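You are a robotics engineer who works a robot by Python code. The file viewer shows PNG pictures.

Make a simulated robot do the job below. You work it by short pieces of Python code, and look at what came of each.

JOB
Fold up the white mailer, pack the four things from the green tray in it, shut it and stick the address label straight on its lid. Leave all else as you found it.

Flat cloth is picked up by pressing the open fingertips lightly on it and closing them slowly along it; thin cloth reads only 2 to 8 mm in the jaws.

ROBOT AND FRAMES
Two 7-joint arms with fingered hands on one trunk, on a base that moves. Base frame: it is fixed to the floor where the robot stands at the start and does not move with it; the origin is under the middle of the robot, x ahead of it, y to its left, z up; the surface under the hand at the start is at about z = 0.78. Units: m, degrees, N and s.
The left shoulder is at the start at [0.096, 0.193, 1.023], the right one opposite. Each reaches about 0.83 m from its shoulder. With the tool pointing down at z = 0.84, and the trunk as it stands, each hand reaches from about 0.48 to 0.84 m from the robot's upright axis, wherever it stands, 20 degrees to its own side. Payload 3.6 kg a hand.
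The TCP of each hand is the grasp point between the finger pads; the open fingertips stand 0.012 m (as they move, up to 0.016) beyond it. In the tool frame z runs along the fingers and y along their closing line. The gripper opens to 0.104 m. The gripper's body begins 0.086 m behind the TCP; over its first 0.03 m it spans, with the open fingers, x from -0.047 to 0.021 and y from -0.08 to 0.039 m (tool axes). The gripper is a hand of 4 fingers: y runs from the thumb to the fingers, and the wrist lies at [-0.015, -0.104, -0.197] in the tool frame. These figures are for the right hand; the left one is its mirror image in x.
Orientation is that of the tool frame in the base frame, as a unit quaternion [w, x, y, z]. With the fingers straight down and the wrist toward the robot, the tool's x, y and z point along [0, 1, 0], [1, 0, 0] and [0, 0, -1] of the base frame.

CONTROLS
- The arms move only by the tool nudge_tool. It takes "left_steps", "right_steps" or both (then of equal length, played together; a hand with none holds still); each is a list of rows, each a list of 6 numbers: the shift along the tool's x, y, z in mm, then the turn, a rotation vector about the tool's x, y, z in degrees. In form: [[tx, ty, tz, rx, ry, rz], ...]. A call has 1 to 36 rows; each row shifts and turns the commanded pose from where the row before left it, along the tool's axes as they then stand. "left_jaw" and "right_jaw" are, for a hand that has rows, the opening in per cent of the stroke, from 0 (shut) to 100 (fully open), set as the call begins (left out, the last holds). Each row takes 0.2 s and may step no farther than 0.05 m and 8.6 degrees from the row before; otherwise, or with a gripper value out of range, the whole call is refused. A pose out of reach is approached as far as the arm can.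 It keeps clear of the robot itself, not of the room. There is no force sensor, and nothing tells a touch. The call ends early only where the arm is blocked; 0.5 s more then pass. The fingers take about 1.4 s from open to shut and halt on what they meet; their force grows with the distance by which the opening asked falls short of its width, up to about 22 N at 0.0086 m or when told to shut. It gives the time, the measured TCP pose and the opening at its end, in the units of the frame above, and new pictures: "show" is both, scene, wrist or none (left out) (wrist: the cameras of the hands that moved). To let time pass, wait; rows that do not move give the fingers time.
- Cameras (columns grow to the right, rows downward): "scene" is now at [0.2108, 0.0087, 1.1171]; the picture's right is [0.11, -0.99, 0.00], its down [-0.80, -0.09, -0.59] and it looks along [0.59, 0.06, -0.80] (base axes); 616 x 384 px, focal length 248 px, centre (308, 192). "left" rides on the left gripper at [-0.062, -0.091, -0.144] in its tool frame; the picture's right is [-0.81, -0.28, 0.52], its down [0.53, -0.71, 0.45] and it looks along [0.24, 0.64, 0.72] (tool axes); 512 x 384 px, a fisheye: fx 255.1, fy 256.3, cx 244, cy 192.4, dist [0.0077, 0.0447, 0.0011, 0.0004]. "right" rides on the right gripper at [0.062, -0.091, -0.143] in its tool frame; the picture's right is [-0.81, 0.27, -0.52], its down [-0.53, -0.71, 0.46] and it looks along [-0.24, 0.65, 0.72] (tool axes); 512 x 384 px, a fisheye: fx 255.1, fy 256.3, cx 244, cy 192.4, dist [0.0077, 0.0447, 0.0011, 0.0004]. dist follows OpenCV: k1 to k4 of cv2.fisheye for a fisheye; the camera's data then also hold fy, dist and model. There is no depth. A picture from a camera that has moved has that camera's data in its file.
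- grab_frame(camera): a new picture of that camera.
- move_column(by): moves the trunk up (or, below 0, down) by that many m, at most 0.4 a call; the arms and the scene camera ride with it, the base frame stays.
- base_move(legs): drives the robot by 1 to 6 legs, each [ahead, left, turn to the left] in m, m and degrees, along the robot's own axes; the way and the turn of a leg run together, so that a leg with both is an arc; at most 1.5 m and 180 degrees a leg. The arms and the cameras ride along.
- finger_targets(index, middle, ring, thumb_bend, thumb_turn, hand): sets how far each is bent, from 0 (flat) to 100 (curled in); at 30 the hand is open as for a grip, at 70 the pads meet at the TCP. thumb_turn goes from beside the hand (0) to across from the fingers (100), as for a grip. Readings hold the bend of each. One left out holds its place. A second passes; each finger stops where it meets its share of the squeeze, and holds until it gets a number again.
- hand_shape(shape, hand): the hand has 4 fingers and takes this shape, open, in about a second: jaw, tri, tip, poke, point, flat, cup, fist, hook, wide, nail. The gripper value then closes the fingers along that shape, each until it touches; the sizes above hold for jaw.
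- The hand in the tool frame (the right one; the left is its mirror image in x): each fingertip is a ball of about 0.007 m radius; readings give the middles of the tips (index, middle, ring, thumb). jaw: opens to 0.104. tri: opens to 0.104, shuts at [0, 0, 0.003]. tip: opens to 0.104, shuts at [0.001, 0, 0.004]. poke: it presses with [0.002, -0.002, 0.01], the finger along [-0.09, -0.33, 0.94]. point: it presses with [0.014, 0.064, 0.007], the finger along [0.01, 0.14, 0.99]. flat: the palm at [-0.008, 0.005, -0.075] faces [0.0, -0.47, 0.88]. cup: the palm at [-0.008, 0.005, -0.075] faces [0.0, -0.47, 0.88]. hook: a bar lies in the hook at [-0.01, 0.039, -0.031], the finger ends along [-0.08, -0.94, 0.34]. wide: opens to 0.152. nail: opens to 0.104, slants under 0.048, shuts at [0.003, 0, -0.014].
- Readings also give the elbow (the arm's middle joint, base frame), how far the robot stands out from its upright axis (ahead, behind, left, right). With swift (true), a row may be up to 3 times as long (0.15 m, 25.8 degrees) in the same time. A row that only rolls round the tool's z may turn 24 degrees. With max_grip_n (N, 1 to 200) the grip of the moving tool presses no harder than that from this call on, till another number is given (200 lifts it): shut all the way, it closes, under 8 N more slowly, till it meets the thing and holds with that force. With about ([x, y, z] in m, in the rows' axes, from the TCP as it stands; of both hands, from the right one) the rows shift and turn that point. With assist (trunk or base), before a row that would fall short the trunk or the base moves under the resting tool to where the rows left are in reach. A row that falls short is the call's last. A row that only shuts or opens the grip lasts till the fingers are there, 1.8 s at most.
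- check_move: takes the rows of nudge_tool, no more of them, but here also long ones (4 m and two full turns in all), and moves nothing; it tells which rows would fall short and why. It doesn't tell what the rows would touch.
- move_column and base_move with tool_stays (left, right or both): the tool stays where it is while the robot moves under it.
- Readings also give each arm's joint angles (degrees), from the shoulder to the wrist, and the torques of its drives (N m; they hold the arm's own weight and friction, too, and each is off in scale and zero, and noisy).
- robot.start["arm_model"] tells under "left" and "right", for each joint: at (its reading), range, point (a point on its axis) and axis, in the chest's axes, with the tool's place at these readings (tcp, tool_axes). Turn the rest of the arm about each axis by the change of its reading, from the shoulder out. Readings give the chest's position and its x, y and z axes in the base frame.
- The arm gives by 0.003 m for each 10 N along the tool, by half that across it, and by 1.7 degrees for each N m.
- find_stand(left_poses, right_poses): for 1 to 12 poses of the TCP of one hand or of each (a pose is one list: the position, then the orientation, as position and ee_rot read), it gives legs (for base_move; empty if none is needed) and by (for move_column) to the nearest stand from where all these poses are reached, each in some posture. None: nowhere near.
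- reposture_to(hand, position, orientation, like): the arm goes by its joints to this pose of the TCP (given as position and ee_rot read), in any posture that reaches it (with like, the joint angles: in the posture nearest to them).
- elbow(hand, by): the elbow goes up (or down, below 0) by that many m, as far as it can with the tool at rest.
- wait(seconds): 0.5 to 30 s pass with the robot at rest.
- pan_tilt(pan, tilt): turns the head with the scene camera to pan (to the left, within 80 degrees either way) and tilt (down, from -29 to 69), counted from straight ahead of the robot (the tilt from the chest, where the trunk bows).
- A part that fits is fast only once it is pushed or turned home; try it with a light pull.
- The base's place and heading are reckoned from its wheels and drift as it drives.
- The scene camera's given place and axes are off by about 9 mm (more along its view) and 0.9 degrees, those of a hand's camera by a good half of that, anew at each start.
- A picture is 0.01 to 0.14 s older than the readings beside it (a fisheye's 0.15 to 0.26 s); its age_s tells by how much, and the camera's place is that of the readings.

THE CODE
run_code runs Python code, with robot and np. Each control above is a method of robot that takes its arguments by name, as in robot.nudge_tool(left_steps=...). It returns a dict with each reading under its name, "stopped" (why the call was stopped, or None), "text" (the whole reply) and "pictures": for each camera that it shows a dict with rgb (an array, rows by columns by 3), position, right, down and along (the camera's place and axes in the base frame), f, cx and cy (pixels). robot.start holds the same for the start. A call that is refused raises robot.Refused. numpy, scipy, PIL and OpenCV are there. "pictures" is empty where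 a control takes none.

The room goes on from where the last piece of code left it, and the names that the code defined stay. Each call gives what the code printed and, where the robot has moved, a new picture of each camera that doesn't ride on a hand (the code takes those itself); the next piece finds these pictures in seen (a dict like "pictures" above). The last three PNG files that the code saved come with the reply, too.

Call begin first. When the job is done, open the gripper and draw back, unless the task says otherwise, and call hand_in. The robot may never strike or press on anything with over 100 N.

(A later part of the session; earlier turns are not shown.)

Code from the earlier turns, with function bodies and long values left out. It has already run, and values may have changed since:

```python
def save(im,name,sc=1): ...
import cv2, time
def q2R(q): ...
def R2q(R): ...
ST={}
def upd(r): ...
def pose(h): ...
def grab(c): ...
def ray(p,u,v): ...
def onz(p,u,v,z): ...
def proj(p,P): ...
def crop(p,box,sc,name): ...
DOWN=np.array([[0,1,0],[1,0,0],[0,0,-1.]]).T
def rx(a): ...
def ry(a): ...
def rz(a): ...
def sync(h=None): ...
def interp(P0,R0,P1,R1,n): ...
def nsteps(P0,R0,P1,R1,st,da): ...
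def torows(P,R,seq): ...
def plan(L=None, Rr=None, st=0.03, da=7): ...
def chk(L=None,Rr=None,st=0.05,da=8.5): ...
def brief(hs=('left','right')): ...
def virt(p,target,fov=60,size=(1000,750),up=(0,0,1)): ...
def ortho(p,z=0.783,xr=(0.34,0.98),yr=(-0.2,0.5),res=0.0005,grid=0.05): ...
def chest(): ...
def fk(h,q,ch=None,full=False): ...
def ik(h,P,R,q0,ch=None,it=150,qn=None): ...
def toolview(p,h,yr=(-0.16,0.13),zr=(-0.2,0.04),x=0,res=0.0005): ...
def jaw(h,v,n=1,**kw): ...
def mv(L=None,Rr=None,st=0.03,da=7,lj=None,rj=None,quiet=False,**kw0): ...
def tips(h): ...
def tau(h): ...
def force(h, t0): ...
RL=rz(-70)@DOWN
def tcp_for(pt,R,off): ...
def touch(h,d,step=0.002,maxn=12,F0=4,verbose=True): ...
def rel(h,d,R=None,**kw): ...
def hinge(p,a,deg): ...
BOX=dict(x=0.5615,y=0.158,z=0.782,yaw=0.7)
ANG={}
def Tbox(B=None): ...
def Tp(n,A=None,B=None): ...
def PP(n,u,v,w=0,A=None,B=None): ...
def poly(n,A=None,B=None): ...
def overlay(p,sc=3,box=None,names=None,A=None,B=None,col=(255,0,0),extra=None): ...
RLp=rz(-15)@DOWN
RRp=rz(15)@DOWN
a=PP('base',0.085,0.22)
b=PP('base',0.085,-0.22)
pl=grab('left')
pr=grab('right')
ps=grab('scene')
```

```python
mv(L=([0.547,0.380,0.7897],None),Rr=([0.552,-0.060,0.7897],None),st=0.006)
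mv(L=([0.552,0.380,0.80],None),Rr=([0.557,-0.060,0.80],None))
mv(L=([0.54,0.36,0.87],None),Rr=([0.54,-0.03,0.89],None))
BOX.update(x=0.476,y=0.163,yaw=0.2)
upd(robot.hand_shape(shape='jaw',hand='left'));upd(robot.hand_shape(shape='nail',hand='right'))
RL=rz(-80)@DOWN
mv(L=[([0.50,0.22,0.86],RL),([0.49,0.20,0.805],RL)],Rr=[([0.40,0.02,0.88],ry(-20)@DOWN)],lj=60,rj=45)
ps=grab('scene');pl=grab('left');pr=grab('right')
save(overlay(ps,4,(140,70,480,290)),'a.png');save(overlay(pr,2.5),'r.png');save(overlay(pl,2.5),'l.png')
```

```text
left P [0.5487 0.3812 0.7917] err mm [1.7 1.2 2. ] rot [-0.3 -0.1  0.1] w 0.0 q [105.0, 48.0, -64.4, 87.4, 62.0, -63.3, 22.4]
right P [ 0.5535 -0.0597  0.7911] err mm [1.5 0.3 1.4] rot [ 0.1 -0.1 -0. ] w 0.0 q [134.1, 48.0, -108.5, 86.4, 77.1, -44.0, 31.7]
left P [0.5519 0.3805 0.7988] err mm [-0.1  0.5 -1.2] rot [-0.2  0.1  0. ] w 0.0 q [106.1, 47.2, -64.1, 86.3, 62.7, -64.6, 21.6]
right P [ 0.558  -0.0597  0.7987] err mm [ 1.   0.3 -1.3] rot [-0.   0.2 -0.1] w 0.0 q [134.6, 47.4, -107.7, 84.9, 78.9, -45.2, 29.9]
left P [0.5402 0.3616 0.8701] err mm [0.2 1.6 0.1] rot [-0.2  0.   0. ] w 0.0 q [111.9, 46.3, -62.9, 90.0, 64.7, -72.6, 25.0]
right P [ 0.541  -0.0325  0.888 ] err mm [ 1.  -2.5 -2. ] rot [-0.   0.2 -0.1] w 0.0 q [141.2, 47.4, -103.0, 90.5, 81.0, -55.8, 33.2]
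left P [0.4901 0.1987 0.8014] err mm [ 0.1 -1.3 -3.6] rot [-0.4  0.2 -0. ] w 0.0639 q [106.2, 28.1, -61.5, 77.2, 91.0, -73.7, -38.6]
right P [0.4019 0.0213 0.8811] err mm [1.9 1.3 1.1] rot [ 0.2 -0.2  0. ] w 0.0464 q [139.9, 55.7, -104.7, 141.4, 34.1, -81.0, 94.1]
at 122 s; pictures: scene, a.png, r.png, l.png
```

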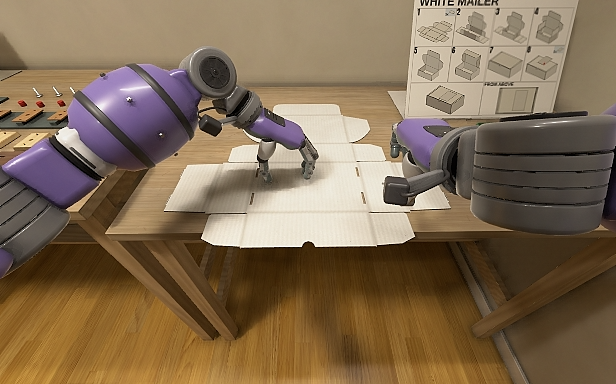

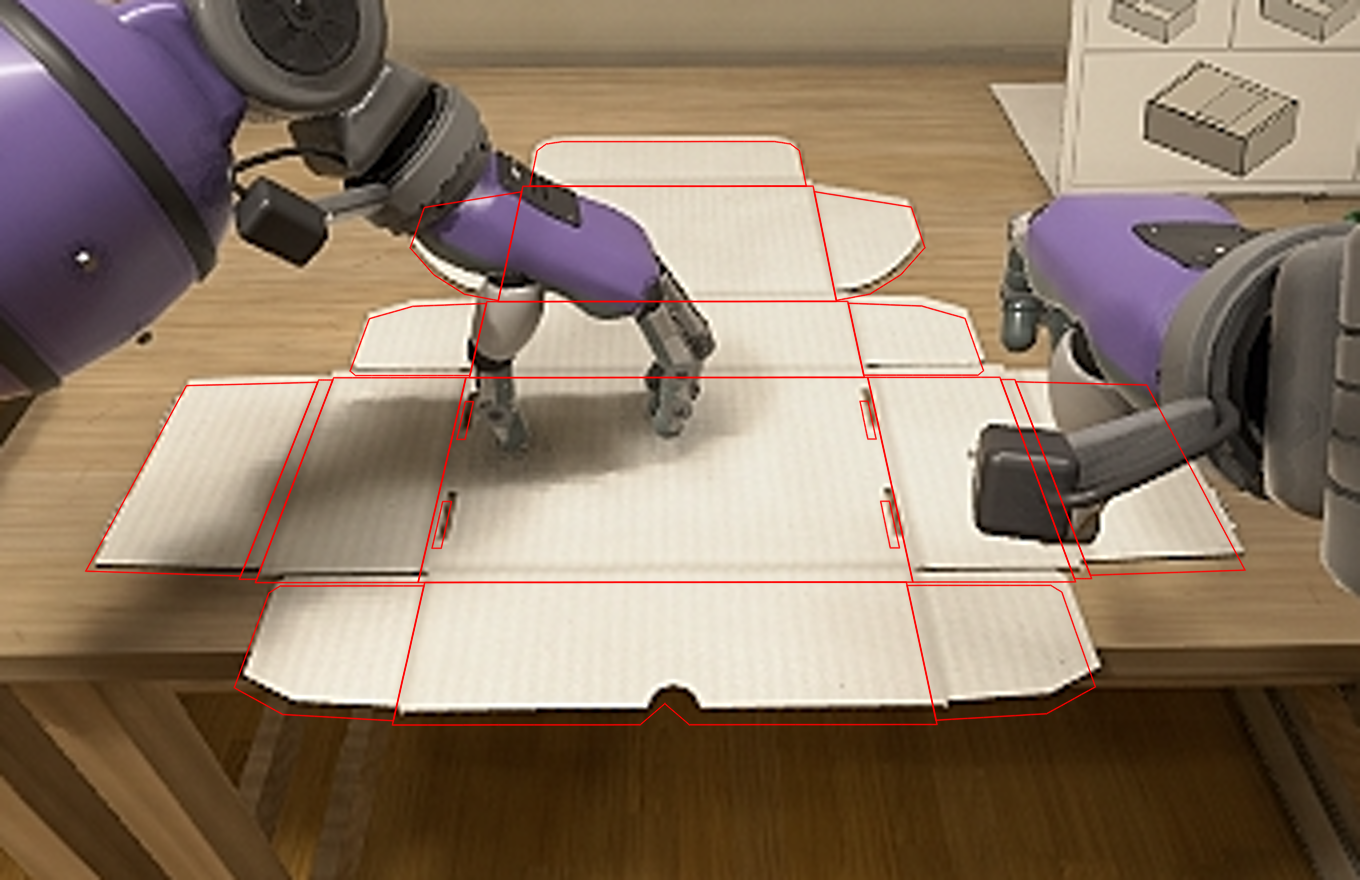

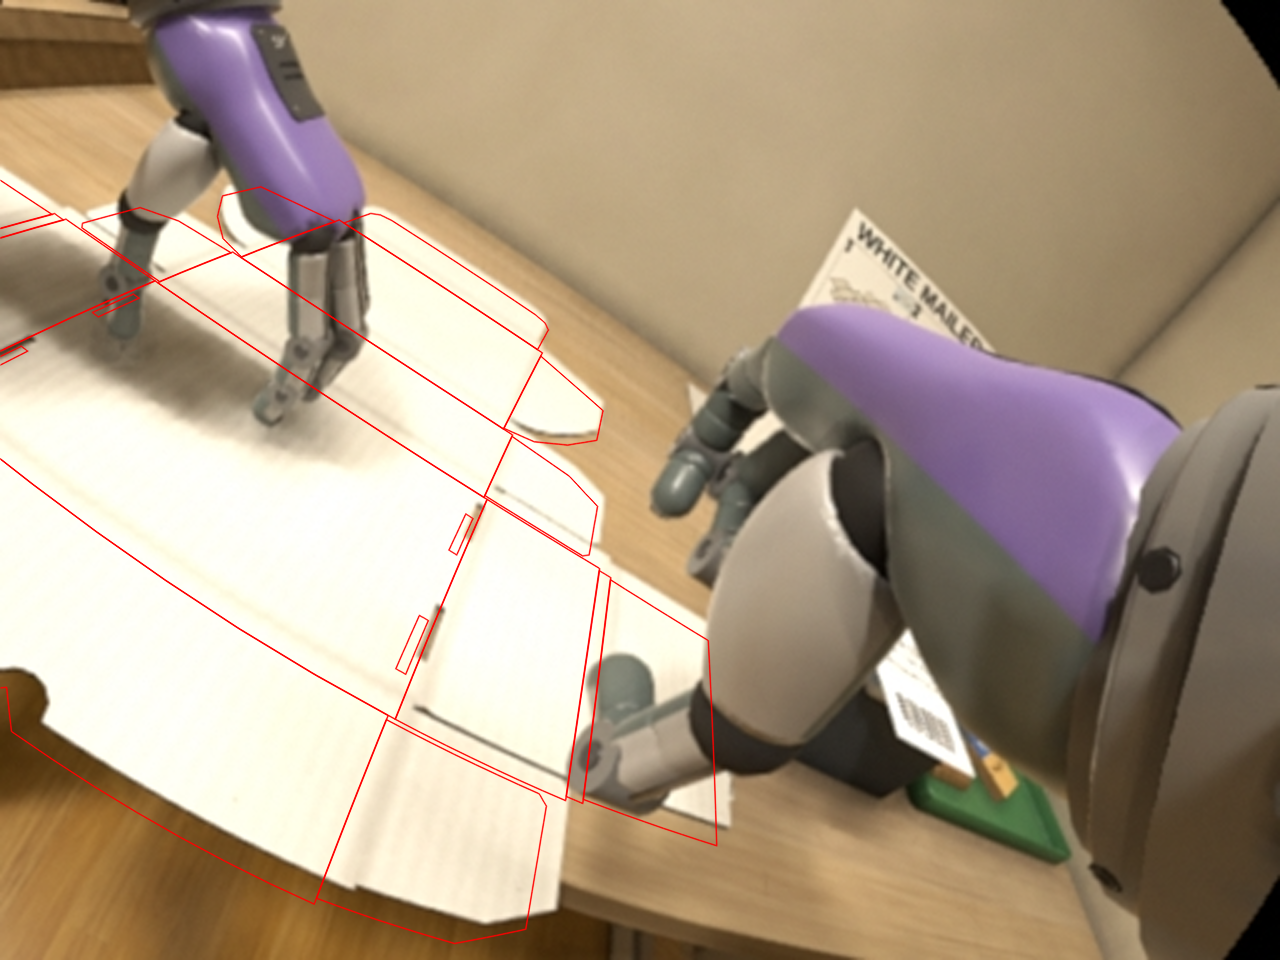

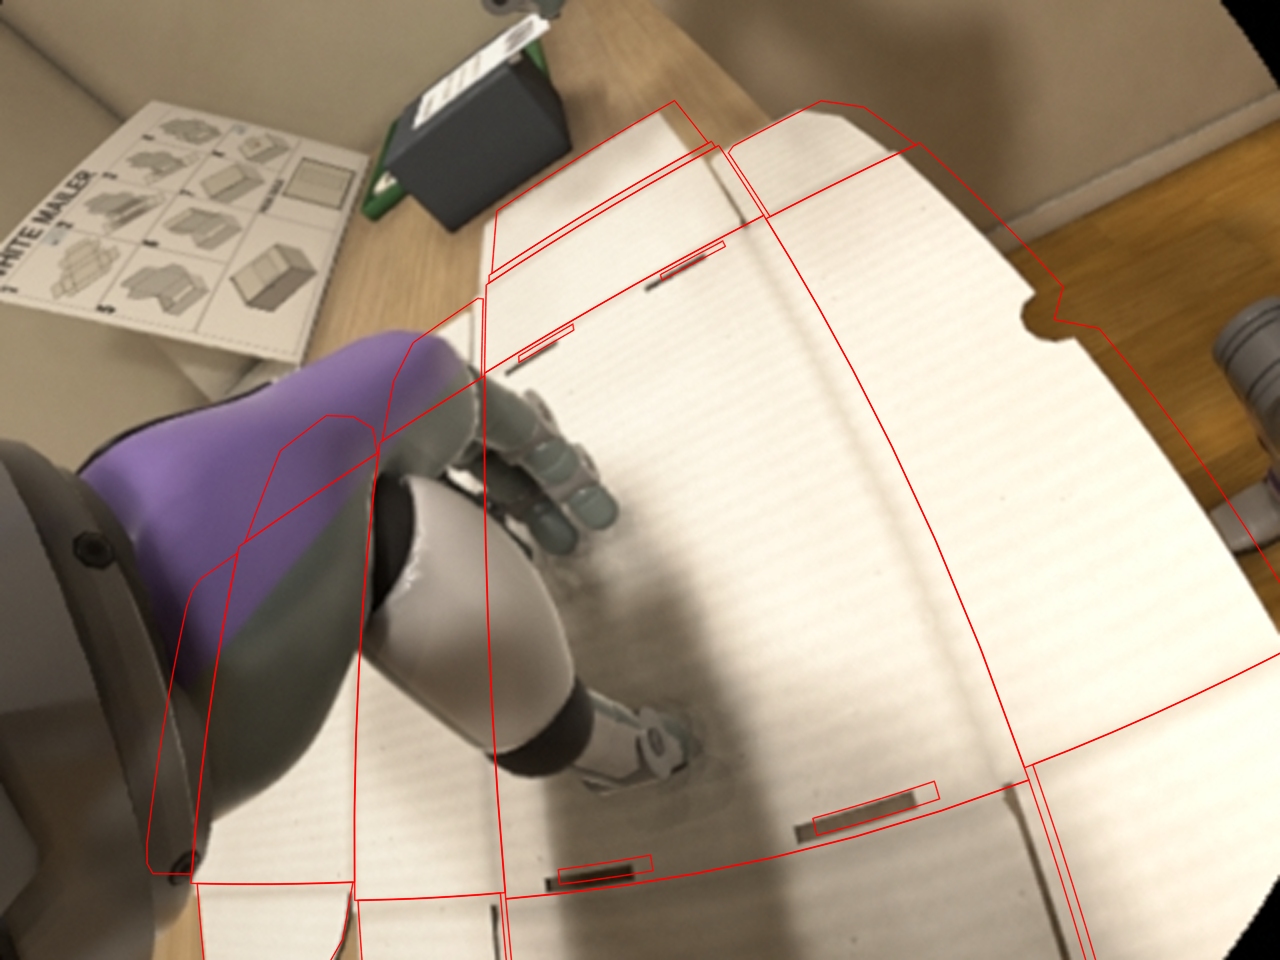

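```python
BOX.update(x=0.483,y=0.160,yaw=0.5)
mv(L=[([0.49,0.215,0.805],RL),([0.49,0.215,0.7905],RL)],st=0.008)
TH=np.array([0.001,-0.031,-0.015])
Rf=rz(35)@ry(-20)@DOWN
def fpt(th,rho,v,off=0.009): return PP('front',-0.075-rho,v,-off,A={'front':th})
def arcF(ths,v=-0.09,R=Rf,rho=None):
    return [(tcp_for(fpt(t,rho or np.interp(t,[0,45],[0.067,0.062]),v),R,TH),R) for t in ths]
p_=fpt(0,0.067,-0.09)
w=[(tcp_for([0.318,p_[1],0.85],Rf,TH),Rf),(tcp_for([0.318,p_[1],0.767],Rf,TH),Rf),(tcp_for([p_[0],p_[1],0.767],Rf,TH),Rf)]
chk(Rr=w+arcF(range(0,130,15)))
```

```text
left P [0.4902 0.2161 0.7945] err mm [0.2 1.1 4. ] rot [-0.3 -0.   0.1] w 0.0642 q [105.8, 29.9, -60.7, 77.7, 91.6, -74.2, -40.1]
right hand would fall short: row 2, 3 (row 2: joint 4 at its end (1 is at the shoulder); short by 0.01 m and 3.0 degrees; another posture of the arm reaches the last pose; with assist the robot looks for a place from which the rows are in reach)
right fingertips at the last pose, as now bent (base frame): [[0.48, 0.103, 0.86], [0.449, 0.071, 0.879], [0.454, 0.054, 0.886], [0.432, 0.07, 0.84]]
at 123 s; pictures: scene
```

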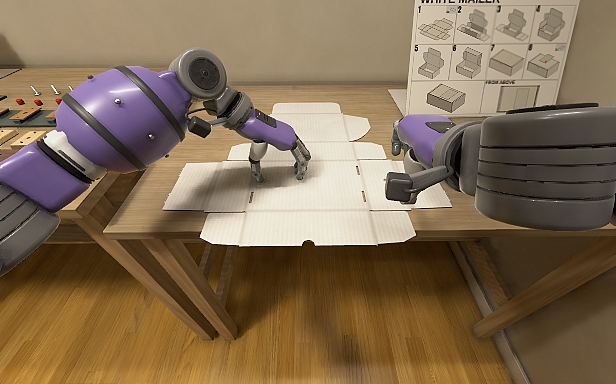

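```python
print(ST['right_elbow'],ST['left_elbow'])
r=upd(robot.elbow(hand='right',by=0.08)); print(ST['right_elbow'],ST['right_joint angles'])
Rf=rz(45)@ry(-18)@DOWN
w=[(tcp_for([0.35,0.03,0.85],Rf,TH),Rf),(tcp_for([0.318,p_[1],0.82],Rf,TH),Rf),(tcp_for([0.318,p_[1],0.767],Rf,TH),Rf),(tcp_for([p_[0],p_[1],0.767],Rf,TH),Rf)]
chk(Rr=w+arcF(range(0,130,15),R=Rf))
```

```text
[0.1787, -0.2788, 1.0663] [0.2545, 0.4818, 0.94]
[0.1766, -0.2523, 1.1457] [164.6, 48.5, -130.2, 141.7, 36.3, -71.1, 108.1]
every row is in reach
right fingertips at the last pose, as now bent (base frame): [[0.474, 0.111, 0.858], [0.45, 0.075, 0.879], [0.458, 0.059, 0.886], [0.432, 0.07, 0.84]]
at 124 s; pictures: scene
```

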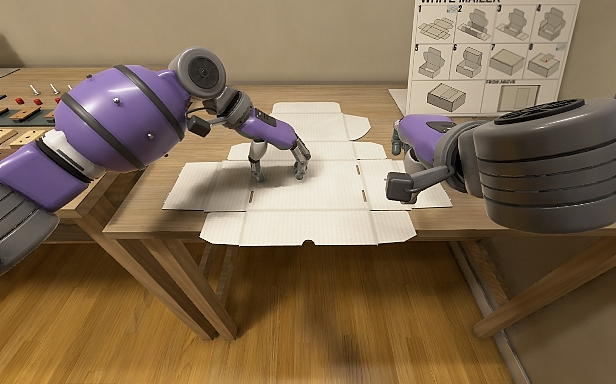

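```python
upd(robot.elbow(hand='right',by=-0.08))
Rf=rz(50)@ry(-25)@DOWN
w=[(tcp_for([0.35,0.03,0.85],Rf,TH),Rf),(tcp_for([0.318,p_[1],0.82],Rf,TH),Rf),(tcp_for([0.318,p_[1],0.769],Rf,TH),Rf),(tcp_for([p_[0],p_[1],0.769],Rf,TH),Rf)]
r=chk(Rr=w+arcF(range(0,130,15),R=Rf))
if 'every row' in r['text']:
    mv(Rr=w[:2]); mv(Rr=w[2:],st=0.015); print(tips('right'))
    pr=grab('right'); save(overlay(pr,2.5),'r.png')
    t0=tau('right')
    for t in(5,10,20,30):
        mv(Rr=arcF([t],R=Rf),st=0.006,quiet=True); print(t,force('right',t0).round(1),tips('right')[3])
    ANG['front']=30
    pl=grab('left'); save(overlay(pl,2.5),'l.png')
```

```text
every row is in reach
right fingertips at the last pose, as now bent (base frame): [[0.468, 0.113, 0.865], [0.446, 0.073, 0.881], [0.455, 0.057, 0.886], [0.432, 0.07, 0.84]]
right P [0.3391 0.0951 0.82  ] err mm [-1.8  0.6  0.5] rot [ 0.2  0.2 -0.1] w 0.0467 q [126.1, 67.8, -107.0, 139.8, 27.7, -27.7, 57.0]
right P [0.3628 0.0954 0.7681] err mm [-1.9  0.9 -0.4] rot [ 0.1 -0.2 -0. ] w 0.0469 q [116.5, 64.1, -105.6, 131.5, 15.9, -23.2, 61.6]
[[0.3757 0.1133 0.7937]
 [0.3545 0.0718 0.8087]
 [0.3627 0.0559 0.8149]
 [0.34   0.0699 0.7679]]
5 [-0.2 -1.7 -0.9] [0.3405 0.0696 0.7784]
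10 [ 0.3 -1.7 -1.3] [0.3414 0.0693 0.7841]
20 [-1.9 -4.2 -1.2] [0.3435 0.0677 0.7948]
30 [-5.  -6.9 -0.8] [0.35   0.0689 0.806 ]
at 132 s; pictures: scene, r.png, l.png
```

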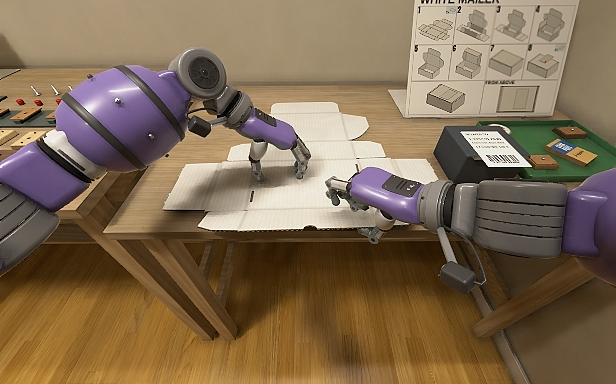

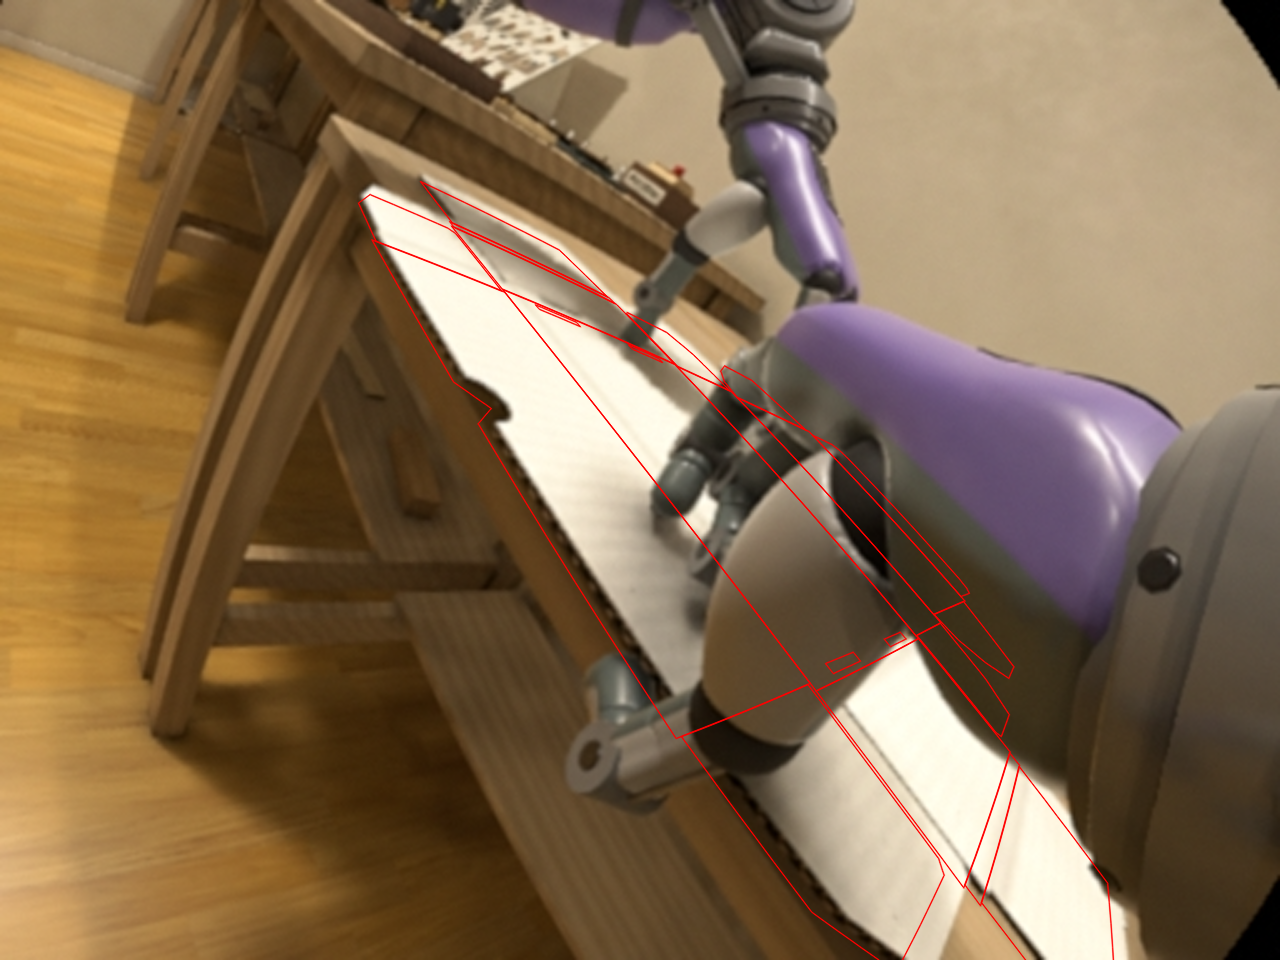

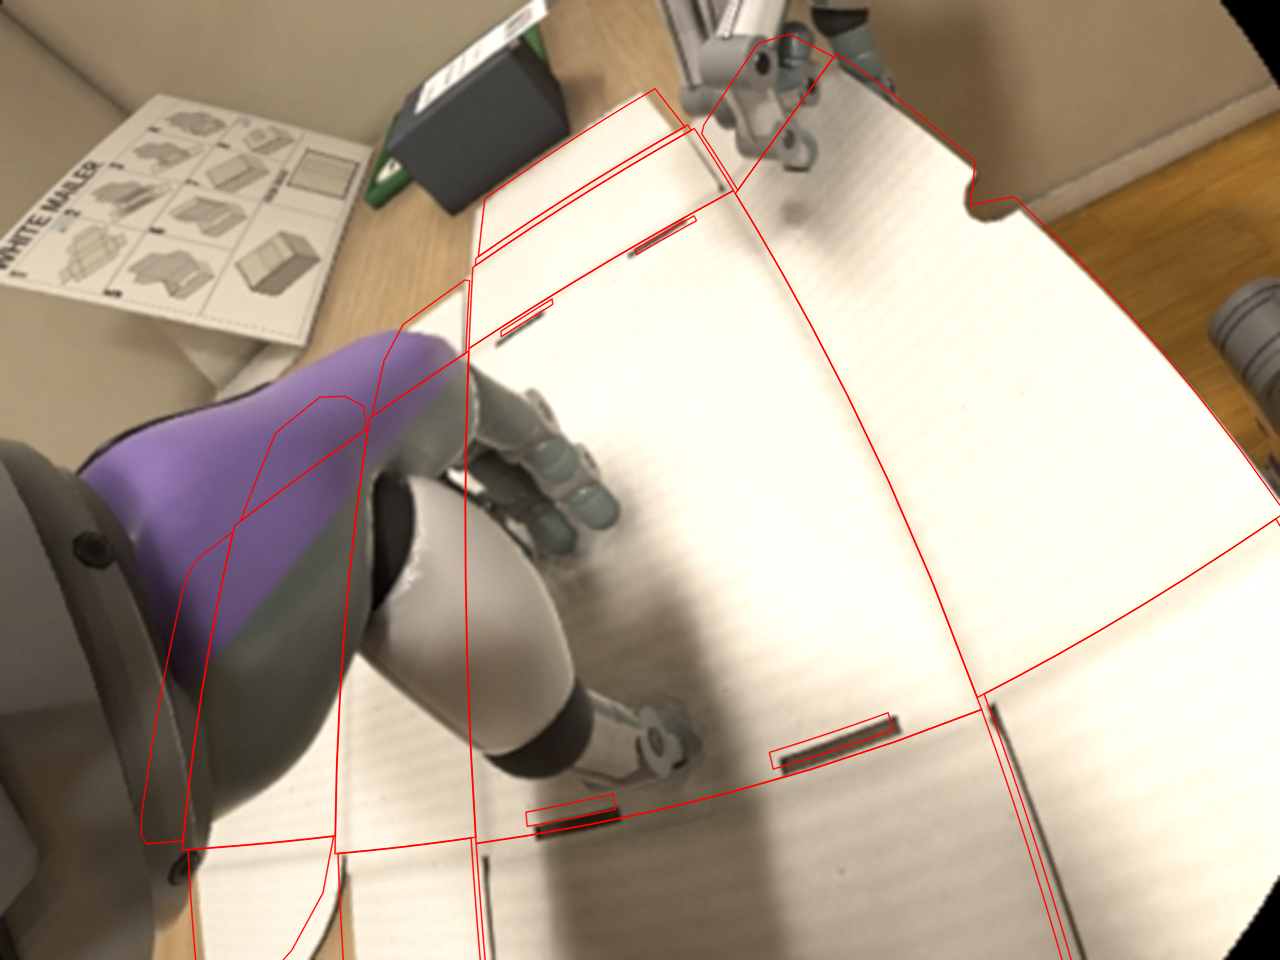

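```python
mv(Rr=arcF([35,45,60],R=Rf,rho=0.061),st=0.008)
ANG['front']=60
pl=grab('left'); a=overlay(pl,1.8)
mv(Rr=arcF([75,90],R=Rf,rho=0.061),st=0.008)
ANG['front']=90
pl=grab('left'); b=overlay(pl,1.8)
pr=grab('right'); save(overlay(pr,2.5),'r.png')
save(np.hstack([a,b]),'l.png')
```

```text
right P [0.3929 0.0965 0.8283] err mm [-0.5  1.7 -1.5] rot [ 0.4 -0.4 -0.1] w 0.0466 q [136.1, 61.9, -113.5, 129.5, 34.8, -21.0, 55.3]
right P [0.4224 0.0952 0.8426] err mm [-0.3  0.2  0.1] rot [ 0.4 -0.3 -0.1] w 0.0459 q [141.5, 58.2, -117.0, 123.4, 42.7, -17.1, 51.1]
at 136 s; pictures: scene, r.png, l.png
```

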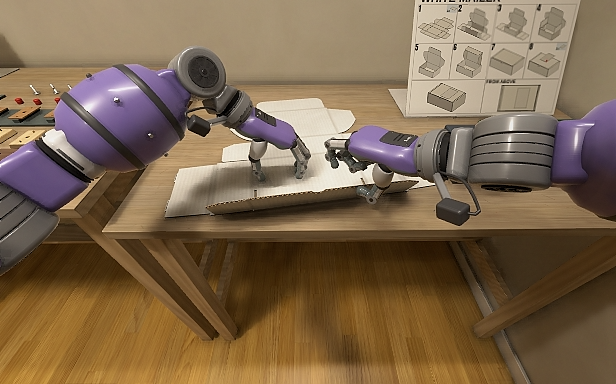

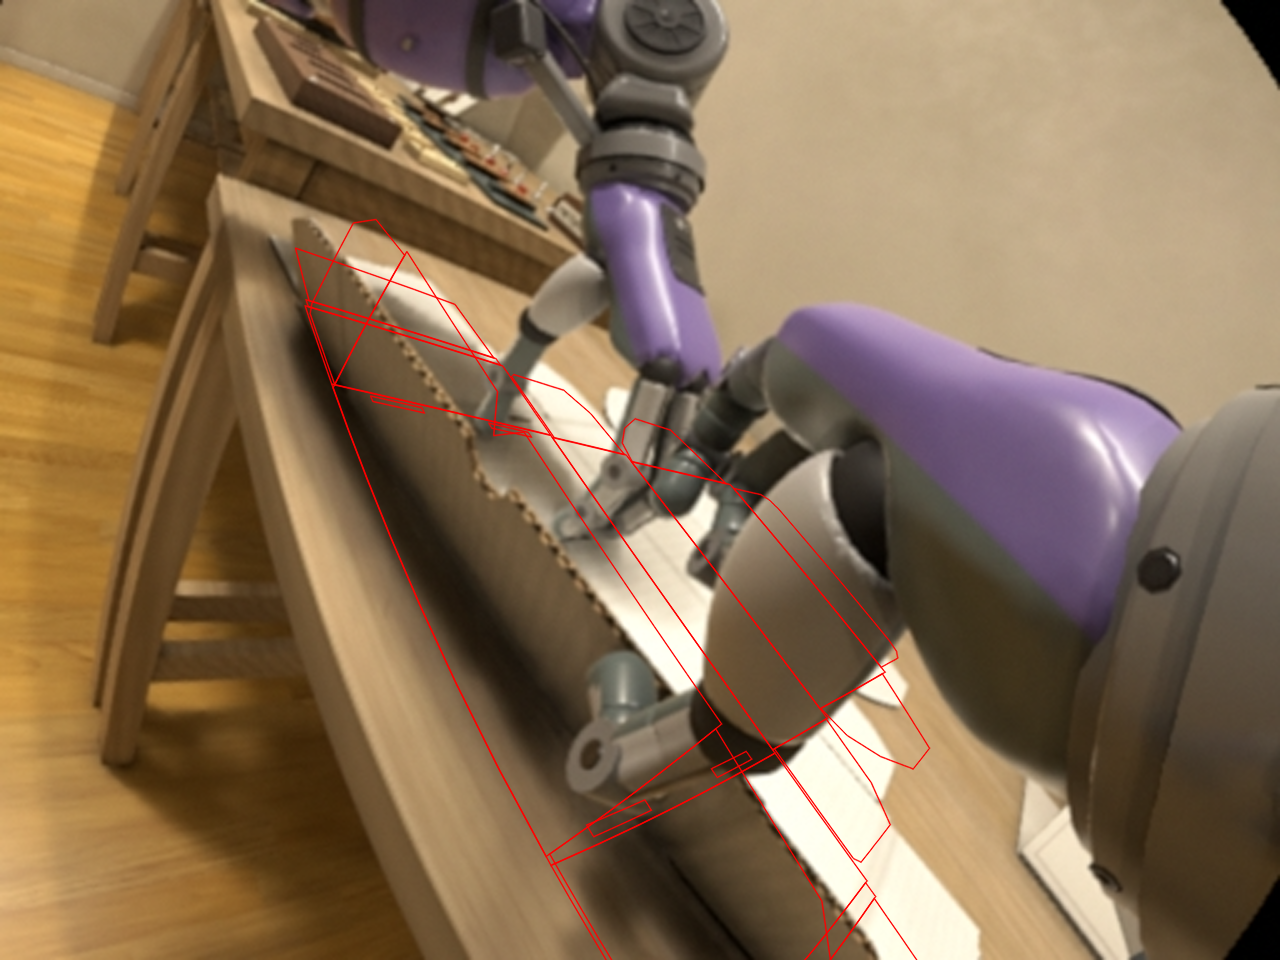

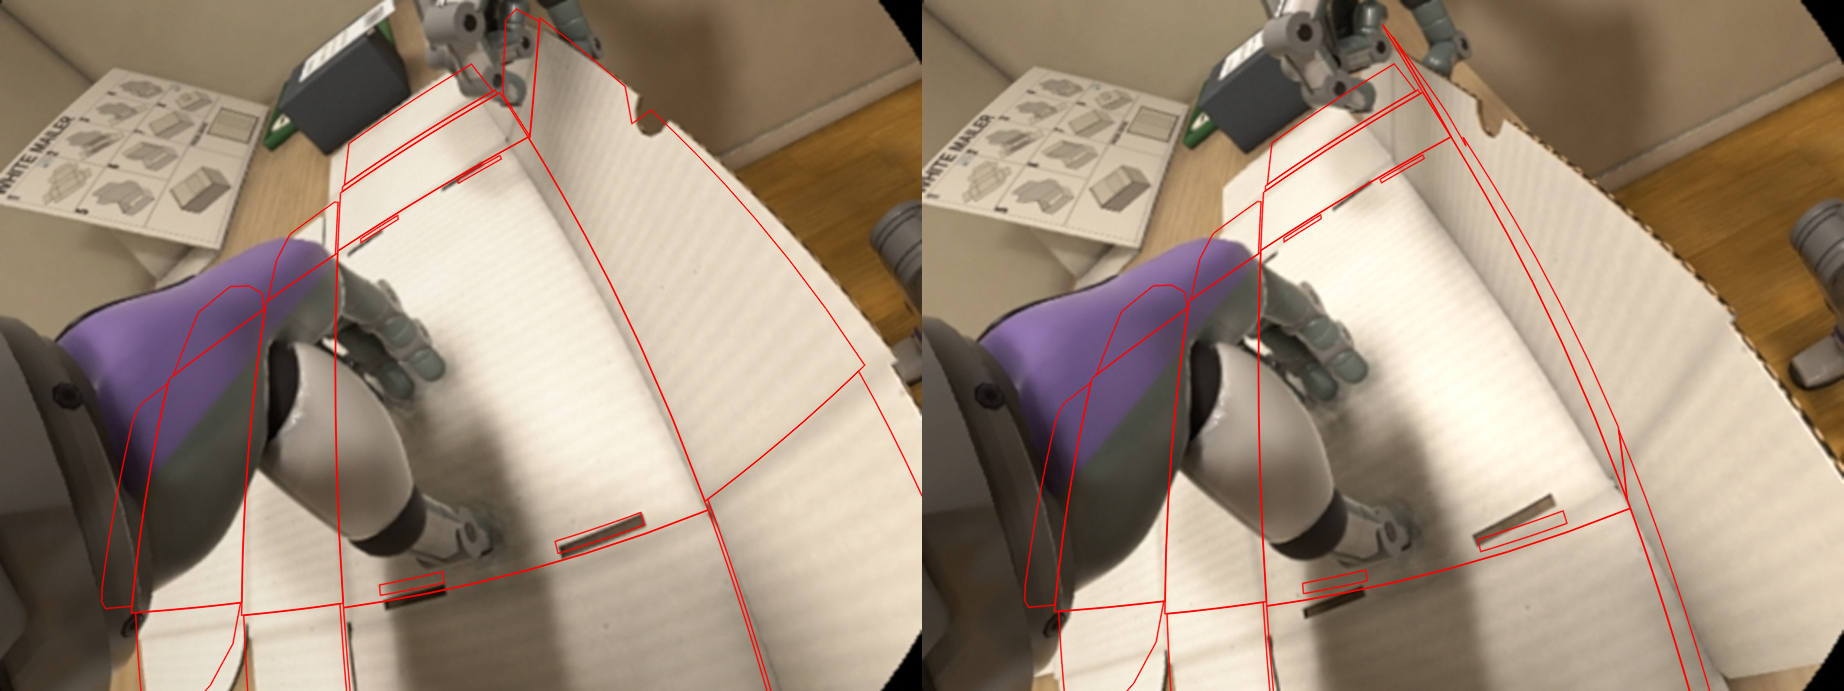

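```python
ps1=grab('scene');pl1=grab('left')
rel('right',[-0.045,0,-0.005],st=0.01)
rel('right',[0,-0.03,0.06])
ps=grab('scene');pl=grab('left');pr=grab('right')
def view(p,box,sc):
    x0,y0,x1,y1=box
    im=cv2.resize(p['rgb'][y0:y1,x0:x1].astype('uint8'),None,fx=sc,fy=sc,interpolation=cv2.INTER_CUBIC)
    return im
def unv(box,sc): return lambda u,v:((u+.5)/sc-.5+box[0],(v+.5)/sc-.5+box[1])
SB=(140,70,480,290)
save(np.vstack([view(ps1,(140,120,480,240),4),view(ps,(140,120,480,240),4)]),'a.png');save(pl['rgb'],'l.png',2.5);save(pr['rgb'],'r.png',2.5)
```

```text
right P [0.3779 0.097  0.8393] err mm [0.2 2.  1.8] rot [ 0.1 -0.4 -0.2] w 0.0463 q [136.8, 63.6, -112.3, 133.1, 36.2, -23.7, 54.7]
right P [0.3738 0.0686 0.8966] err mm [-3.9  3.6 -0.9] rot [ 0.1 -0.2 -0.3] w 0.0463 q [152.4, 69.2, -118.0, 134.0, 63.5, -22.3, 34.3]
at 138 s; pictures: scene, a.png, l.png, r.png
```

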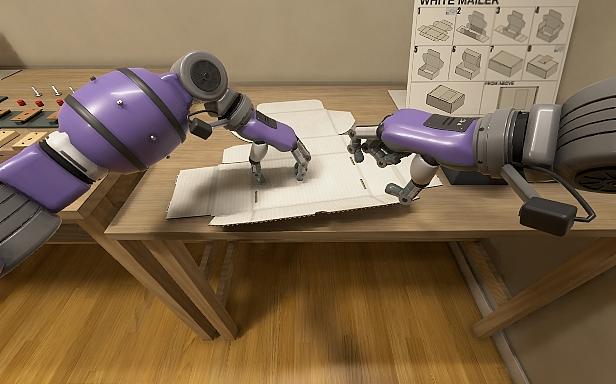

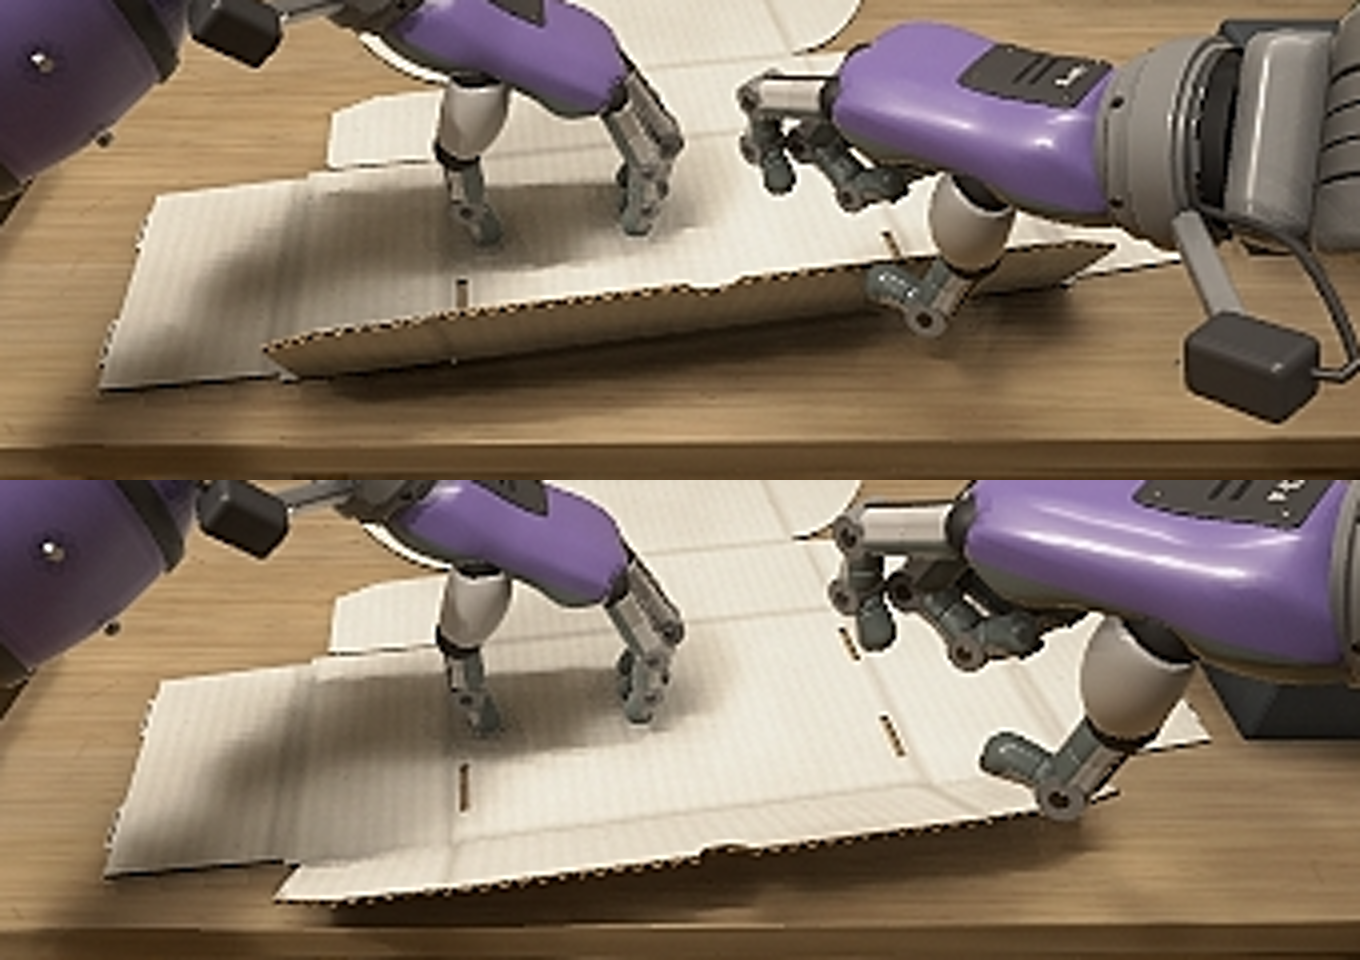

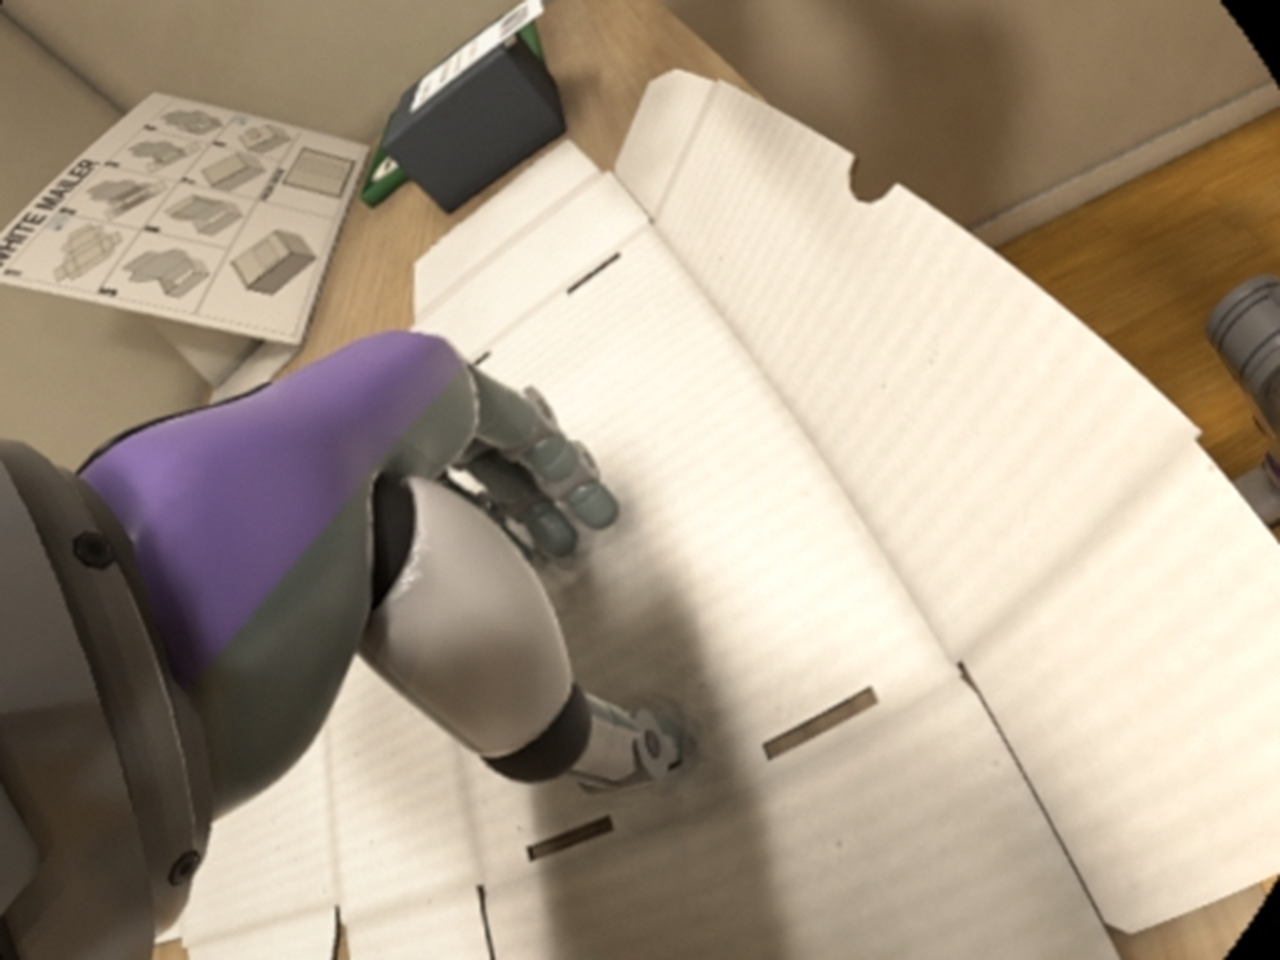

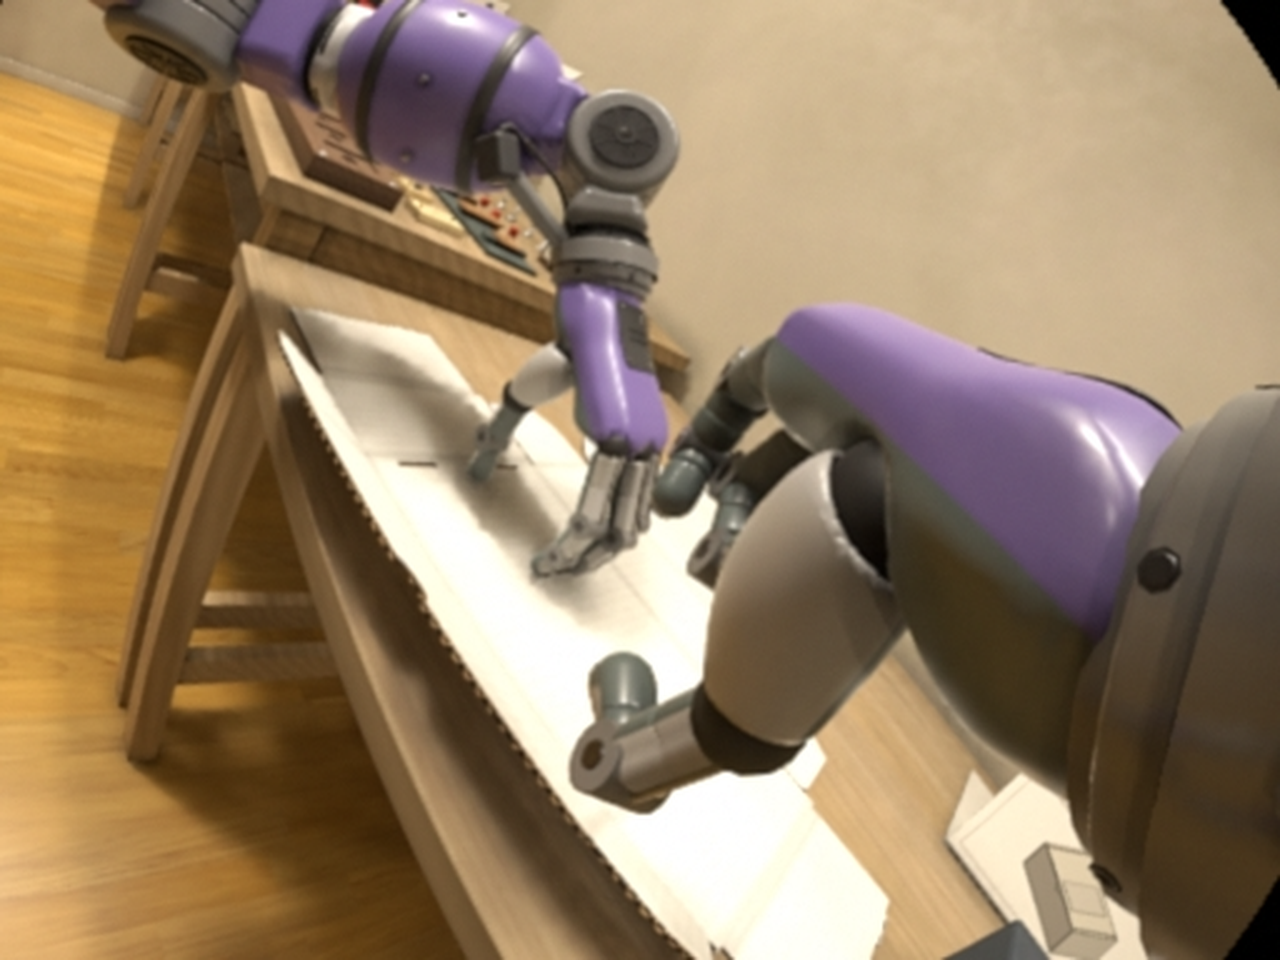

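```python
from scipy.optimize import least_squares
def fit(obs,free,apply=True,verbose=True):
    # obs: (picture, panel, u, v, (px,py))
    x0=[(BOX.get(k,0) if k in('x','y','z','yaw','pitch','roll') else ANG.get(k,0)) for k in free]
    def un(x):
        B=dict(BOX);A=dict(ANG)
        for k,v in zip(free,x): (B if k in('x','y','z','yaw','pitch','roll') else A)[k]=float(v)
        return A,B
    def res(x):
        A,B=un(x); return np.concatenate([proj(p,PP(n,u,v,0,A,B))-np.array(px) for p,n,u,v,px in obs])
    s=least_squares(res,x0,x_scale=[0.001 if k in('x','y','z') else 1 for k in free],loss='soft_l1')
    A,B=un(s.x)
    if verbose: print({k:round(float(v),4) for k,v in zip(free,s.x)},'res px',np.hypot(*res(s.x).reshape(-1,2).T).round(1))
    if apply: BOX.update(B);ANG.update(A)
W=unv((0,0),2.5);S=unv((140,120),4)
oL=[(pl,'base',-.054,.109,W(873,694)),(pl,'base',-.023,.109,W(767,751)),(pl,'base',.023,.109,W(610,823)),(pl,'base',.054,.109,W(530,855)),(pl,'base',-.054,-.109,W(619,256)),(pl,'base',-.023,-.109,W(569,292)),
(pl,'front',-.15,.111,W(1199,433)),(pl,'front',-.15,-.111,W(720,80)),(pl,'front',-.15,.01,W(899,184)),(pl,'front',-.15,-.01,W(854,152))]
oS=[(ps,'inL',-.068,.27,S(105,397)),(ps,'inL',.068,.27,S(160,203)),(ps,'inR',-.068,-.27,S(1210,262)),(ps,'base',-.054,.109,S(464,330)),(ps,'base',-.023,.109,S(464,285)),(ps,'base',-.054,-.109,S(902,275)),(ps,'base',.054,-.109,S(842,149)),(ps,'fearL',-.132,.181,S(275,420))]
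ANG['front']=40
fit(oL,['x','y','yaw','front']);fit(oS,['x','y','yaw','front'])
o1=[(ps1,'inL',-.068,.27,S(100,388)),(ps1,'inL',.068,.27,S(157,197)),(ps1,'fearL',-.132,.181,S(264,347)),(ps1,'fearR',-.132,-.181,S(1115,244))]
fit(o1,['x','y','yaw','front'],apply=False)
```

```text
{'x': 0.5018, 'y': 0.1655, 'yaw': 10.4145, 'front': 34.0886} res px [0.4 2.8 0.1 2.5 2.5 3.8 7.9 2.2 3.2 2.2]
{'x': 0.5026, 'y': 0.1605, 'yaw': 9.6314, 'front': 34.9084} res px [0.2 0.9 0.4 0.3 0.1 0.8 0.4 0.1]
{'x': 0.5041, 'y': 0.1607, 'yaw': 9.734, 'front': 61.3085} res px [0.4 0.5 0.  0.6]
at 138 s; pictures: none, as the robot has not moved
```

```python
def shape(h,s):
    upd(robot.hand_shape(shape=s,hand=h))
rel('left',[0,0,0.06])
shape('left','poke');shape('right','poke')
a=PP('base',0.088,0.225);b=PP('base',0.088,-0.225);print(a,b)
a[2]=b[2]=0.86
mv(L=[(a,RLp)],Rr=[(np.array([0.48,-0.02,0.92]),rz(30)@DOWN),(b+[0,0,0.03],RRp)])
a[2]=b[2]=0.80
mv(L=(a,RLp),Rr=(b,RRp))
a[2]=b[2]=0.7897
mv(L=(a,RLp),Rr=(b,RRp),st=0.004)
mv(L=([0.540,0.392,0.7897],None),Rr=([0.541,-0.058,0.7897],None),st=0.006)
mv(L=([0.545,0.392,0.80],None),Rr=([0.546,-0.058,0.80],None))
BOX.update(x=0.472,y=0.163,yaw=0.2)
ps=grab('scene');save(overlay(ps,4,SB),'a.png')
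```

```text
left P [0.4916 0.217  0.85  ] err mm [ 1.6  2.  -0.5] rot [-0.1 -0.  -0. ] w 0.0627 q [110.6, 29.3, -58.8, 77.3, 93.3, -79.3, -37.5]
[0.5517 0.3971 0.782 ] [ 0.627  -0.0466  0.782 ]
left P [0.5535 0.3967 0.8559] err mm [ 1.8 -0.4 -4.1] rot [ 0.   0.2 -0.1] w 0.0002 q [110.3, 47.8, -60.1, 85.3, 66.2, -71.1, 17.8]
right P [ 0.6299 -0.0456  0.8877] err mm [ 2.9  1.  -2.3] rot [ 0.2  0.  -0. ] w 0.0 q [139.1, 33.1, -104.3, 58.5, 96.1, -52.8, 11.5]
left P [0.5524 0.3982 0.8001] err mm [0.7 1.1 0.1] rot [ 0.   0.2 -0.1] w 0.0002 q [103.8, 48.1, -60.9, 85.1, 63.0, -64.9, 18.0]
right P [ 0.6289 -0.0471  0.8002] err mm [ 1.9 -0.5  0.2] rot [-0.  -0.3  0.1] w 0.0 q [130.0, 33.6, -104.5, 59.6, 90.4, -44.3, 14.2]
left P [0.5533 0.3978 0.7897] err mm [1.6 0.7 0. ] rot [ 0.   0.  -0.1] w 0.0002 q [102.8, 47.9, -60.9, 84.8, 62.4, -63.7, 18.0]
right P [ 0.6272 -0.0447  0.7913] err mm [0.2 1.9 1.6] rot [ 0.1 -0.2  0.1] w 0.0 q [129.1, 33.6, -104.6, 59.9, 89.6, -43.3, 14.9]
left P [0.5407 0.3941 0.7915] err mm [0.7 2.1 1.8] rot [ 0.   0.  -0.1] w 0.0002 q [101.9, 49.4, -60.8, 88.8, 61.5, -64.4, 20.6]
right P [ 0.5413 -0.0576  0.791 ] err mm [0.3 0.4 1.3] rot [-0.  -0.3  0.1] w 0.0 q [134.9, 49.8, -109.8, 90.5, 74.4, -43.8, 35.2]
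left P [0.5445 0.3939 0.7996] err mm [-0.5  1.9 -0.4] rot [ 0.   0.2 -0.1] w 0.0002 q [103.0, 48.7, -60.4, 87.8, 62.0, -65.5, 19.9]
right P [ 0.5464 -0.0569  0.8008] err mm [0.4 1.1 0.8] rot [ 0.1 -0.1  0.1] w 0.0 q [135.4, 49.0, -108.9, 88.9, 76.4, -44.9, 33.3]
at 153 s; pictures: scene, a.png
```

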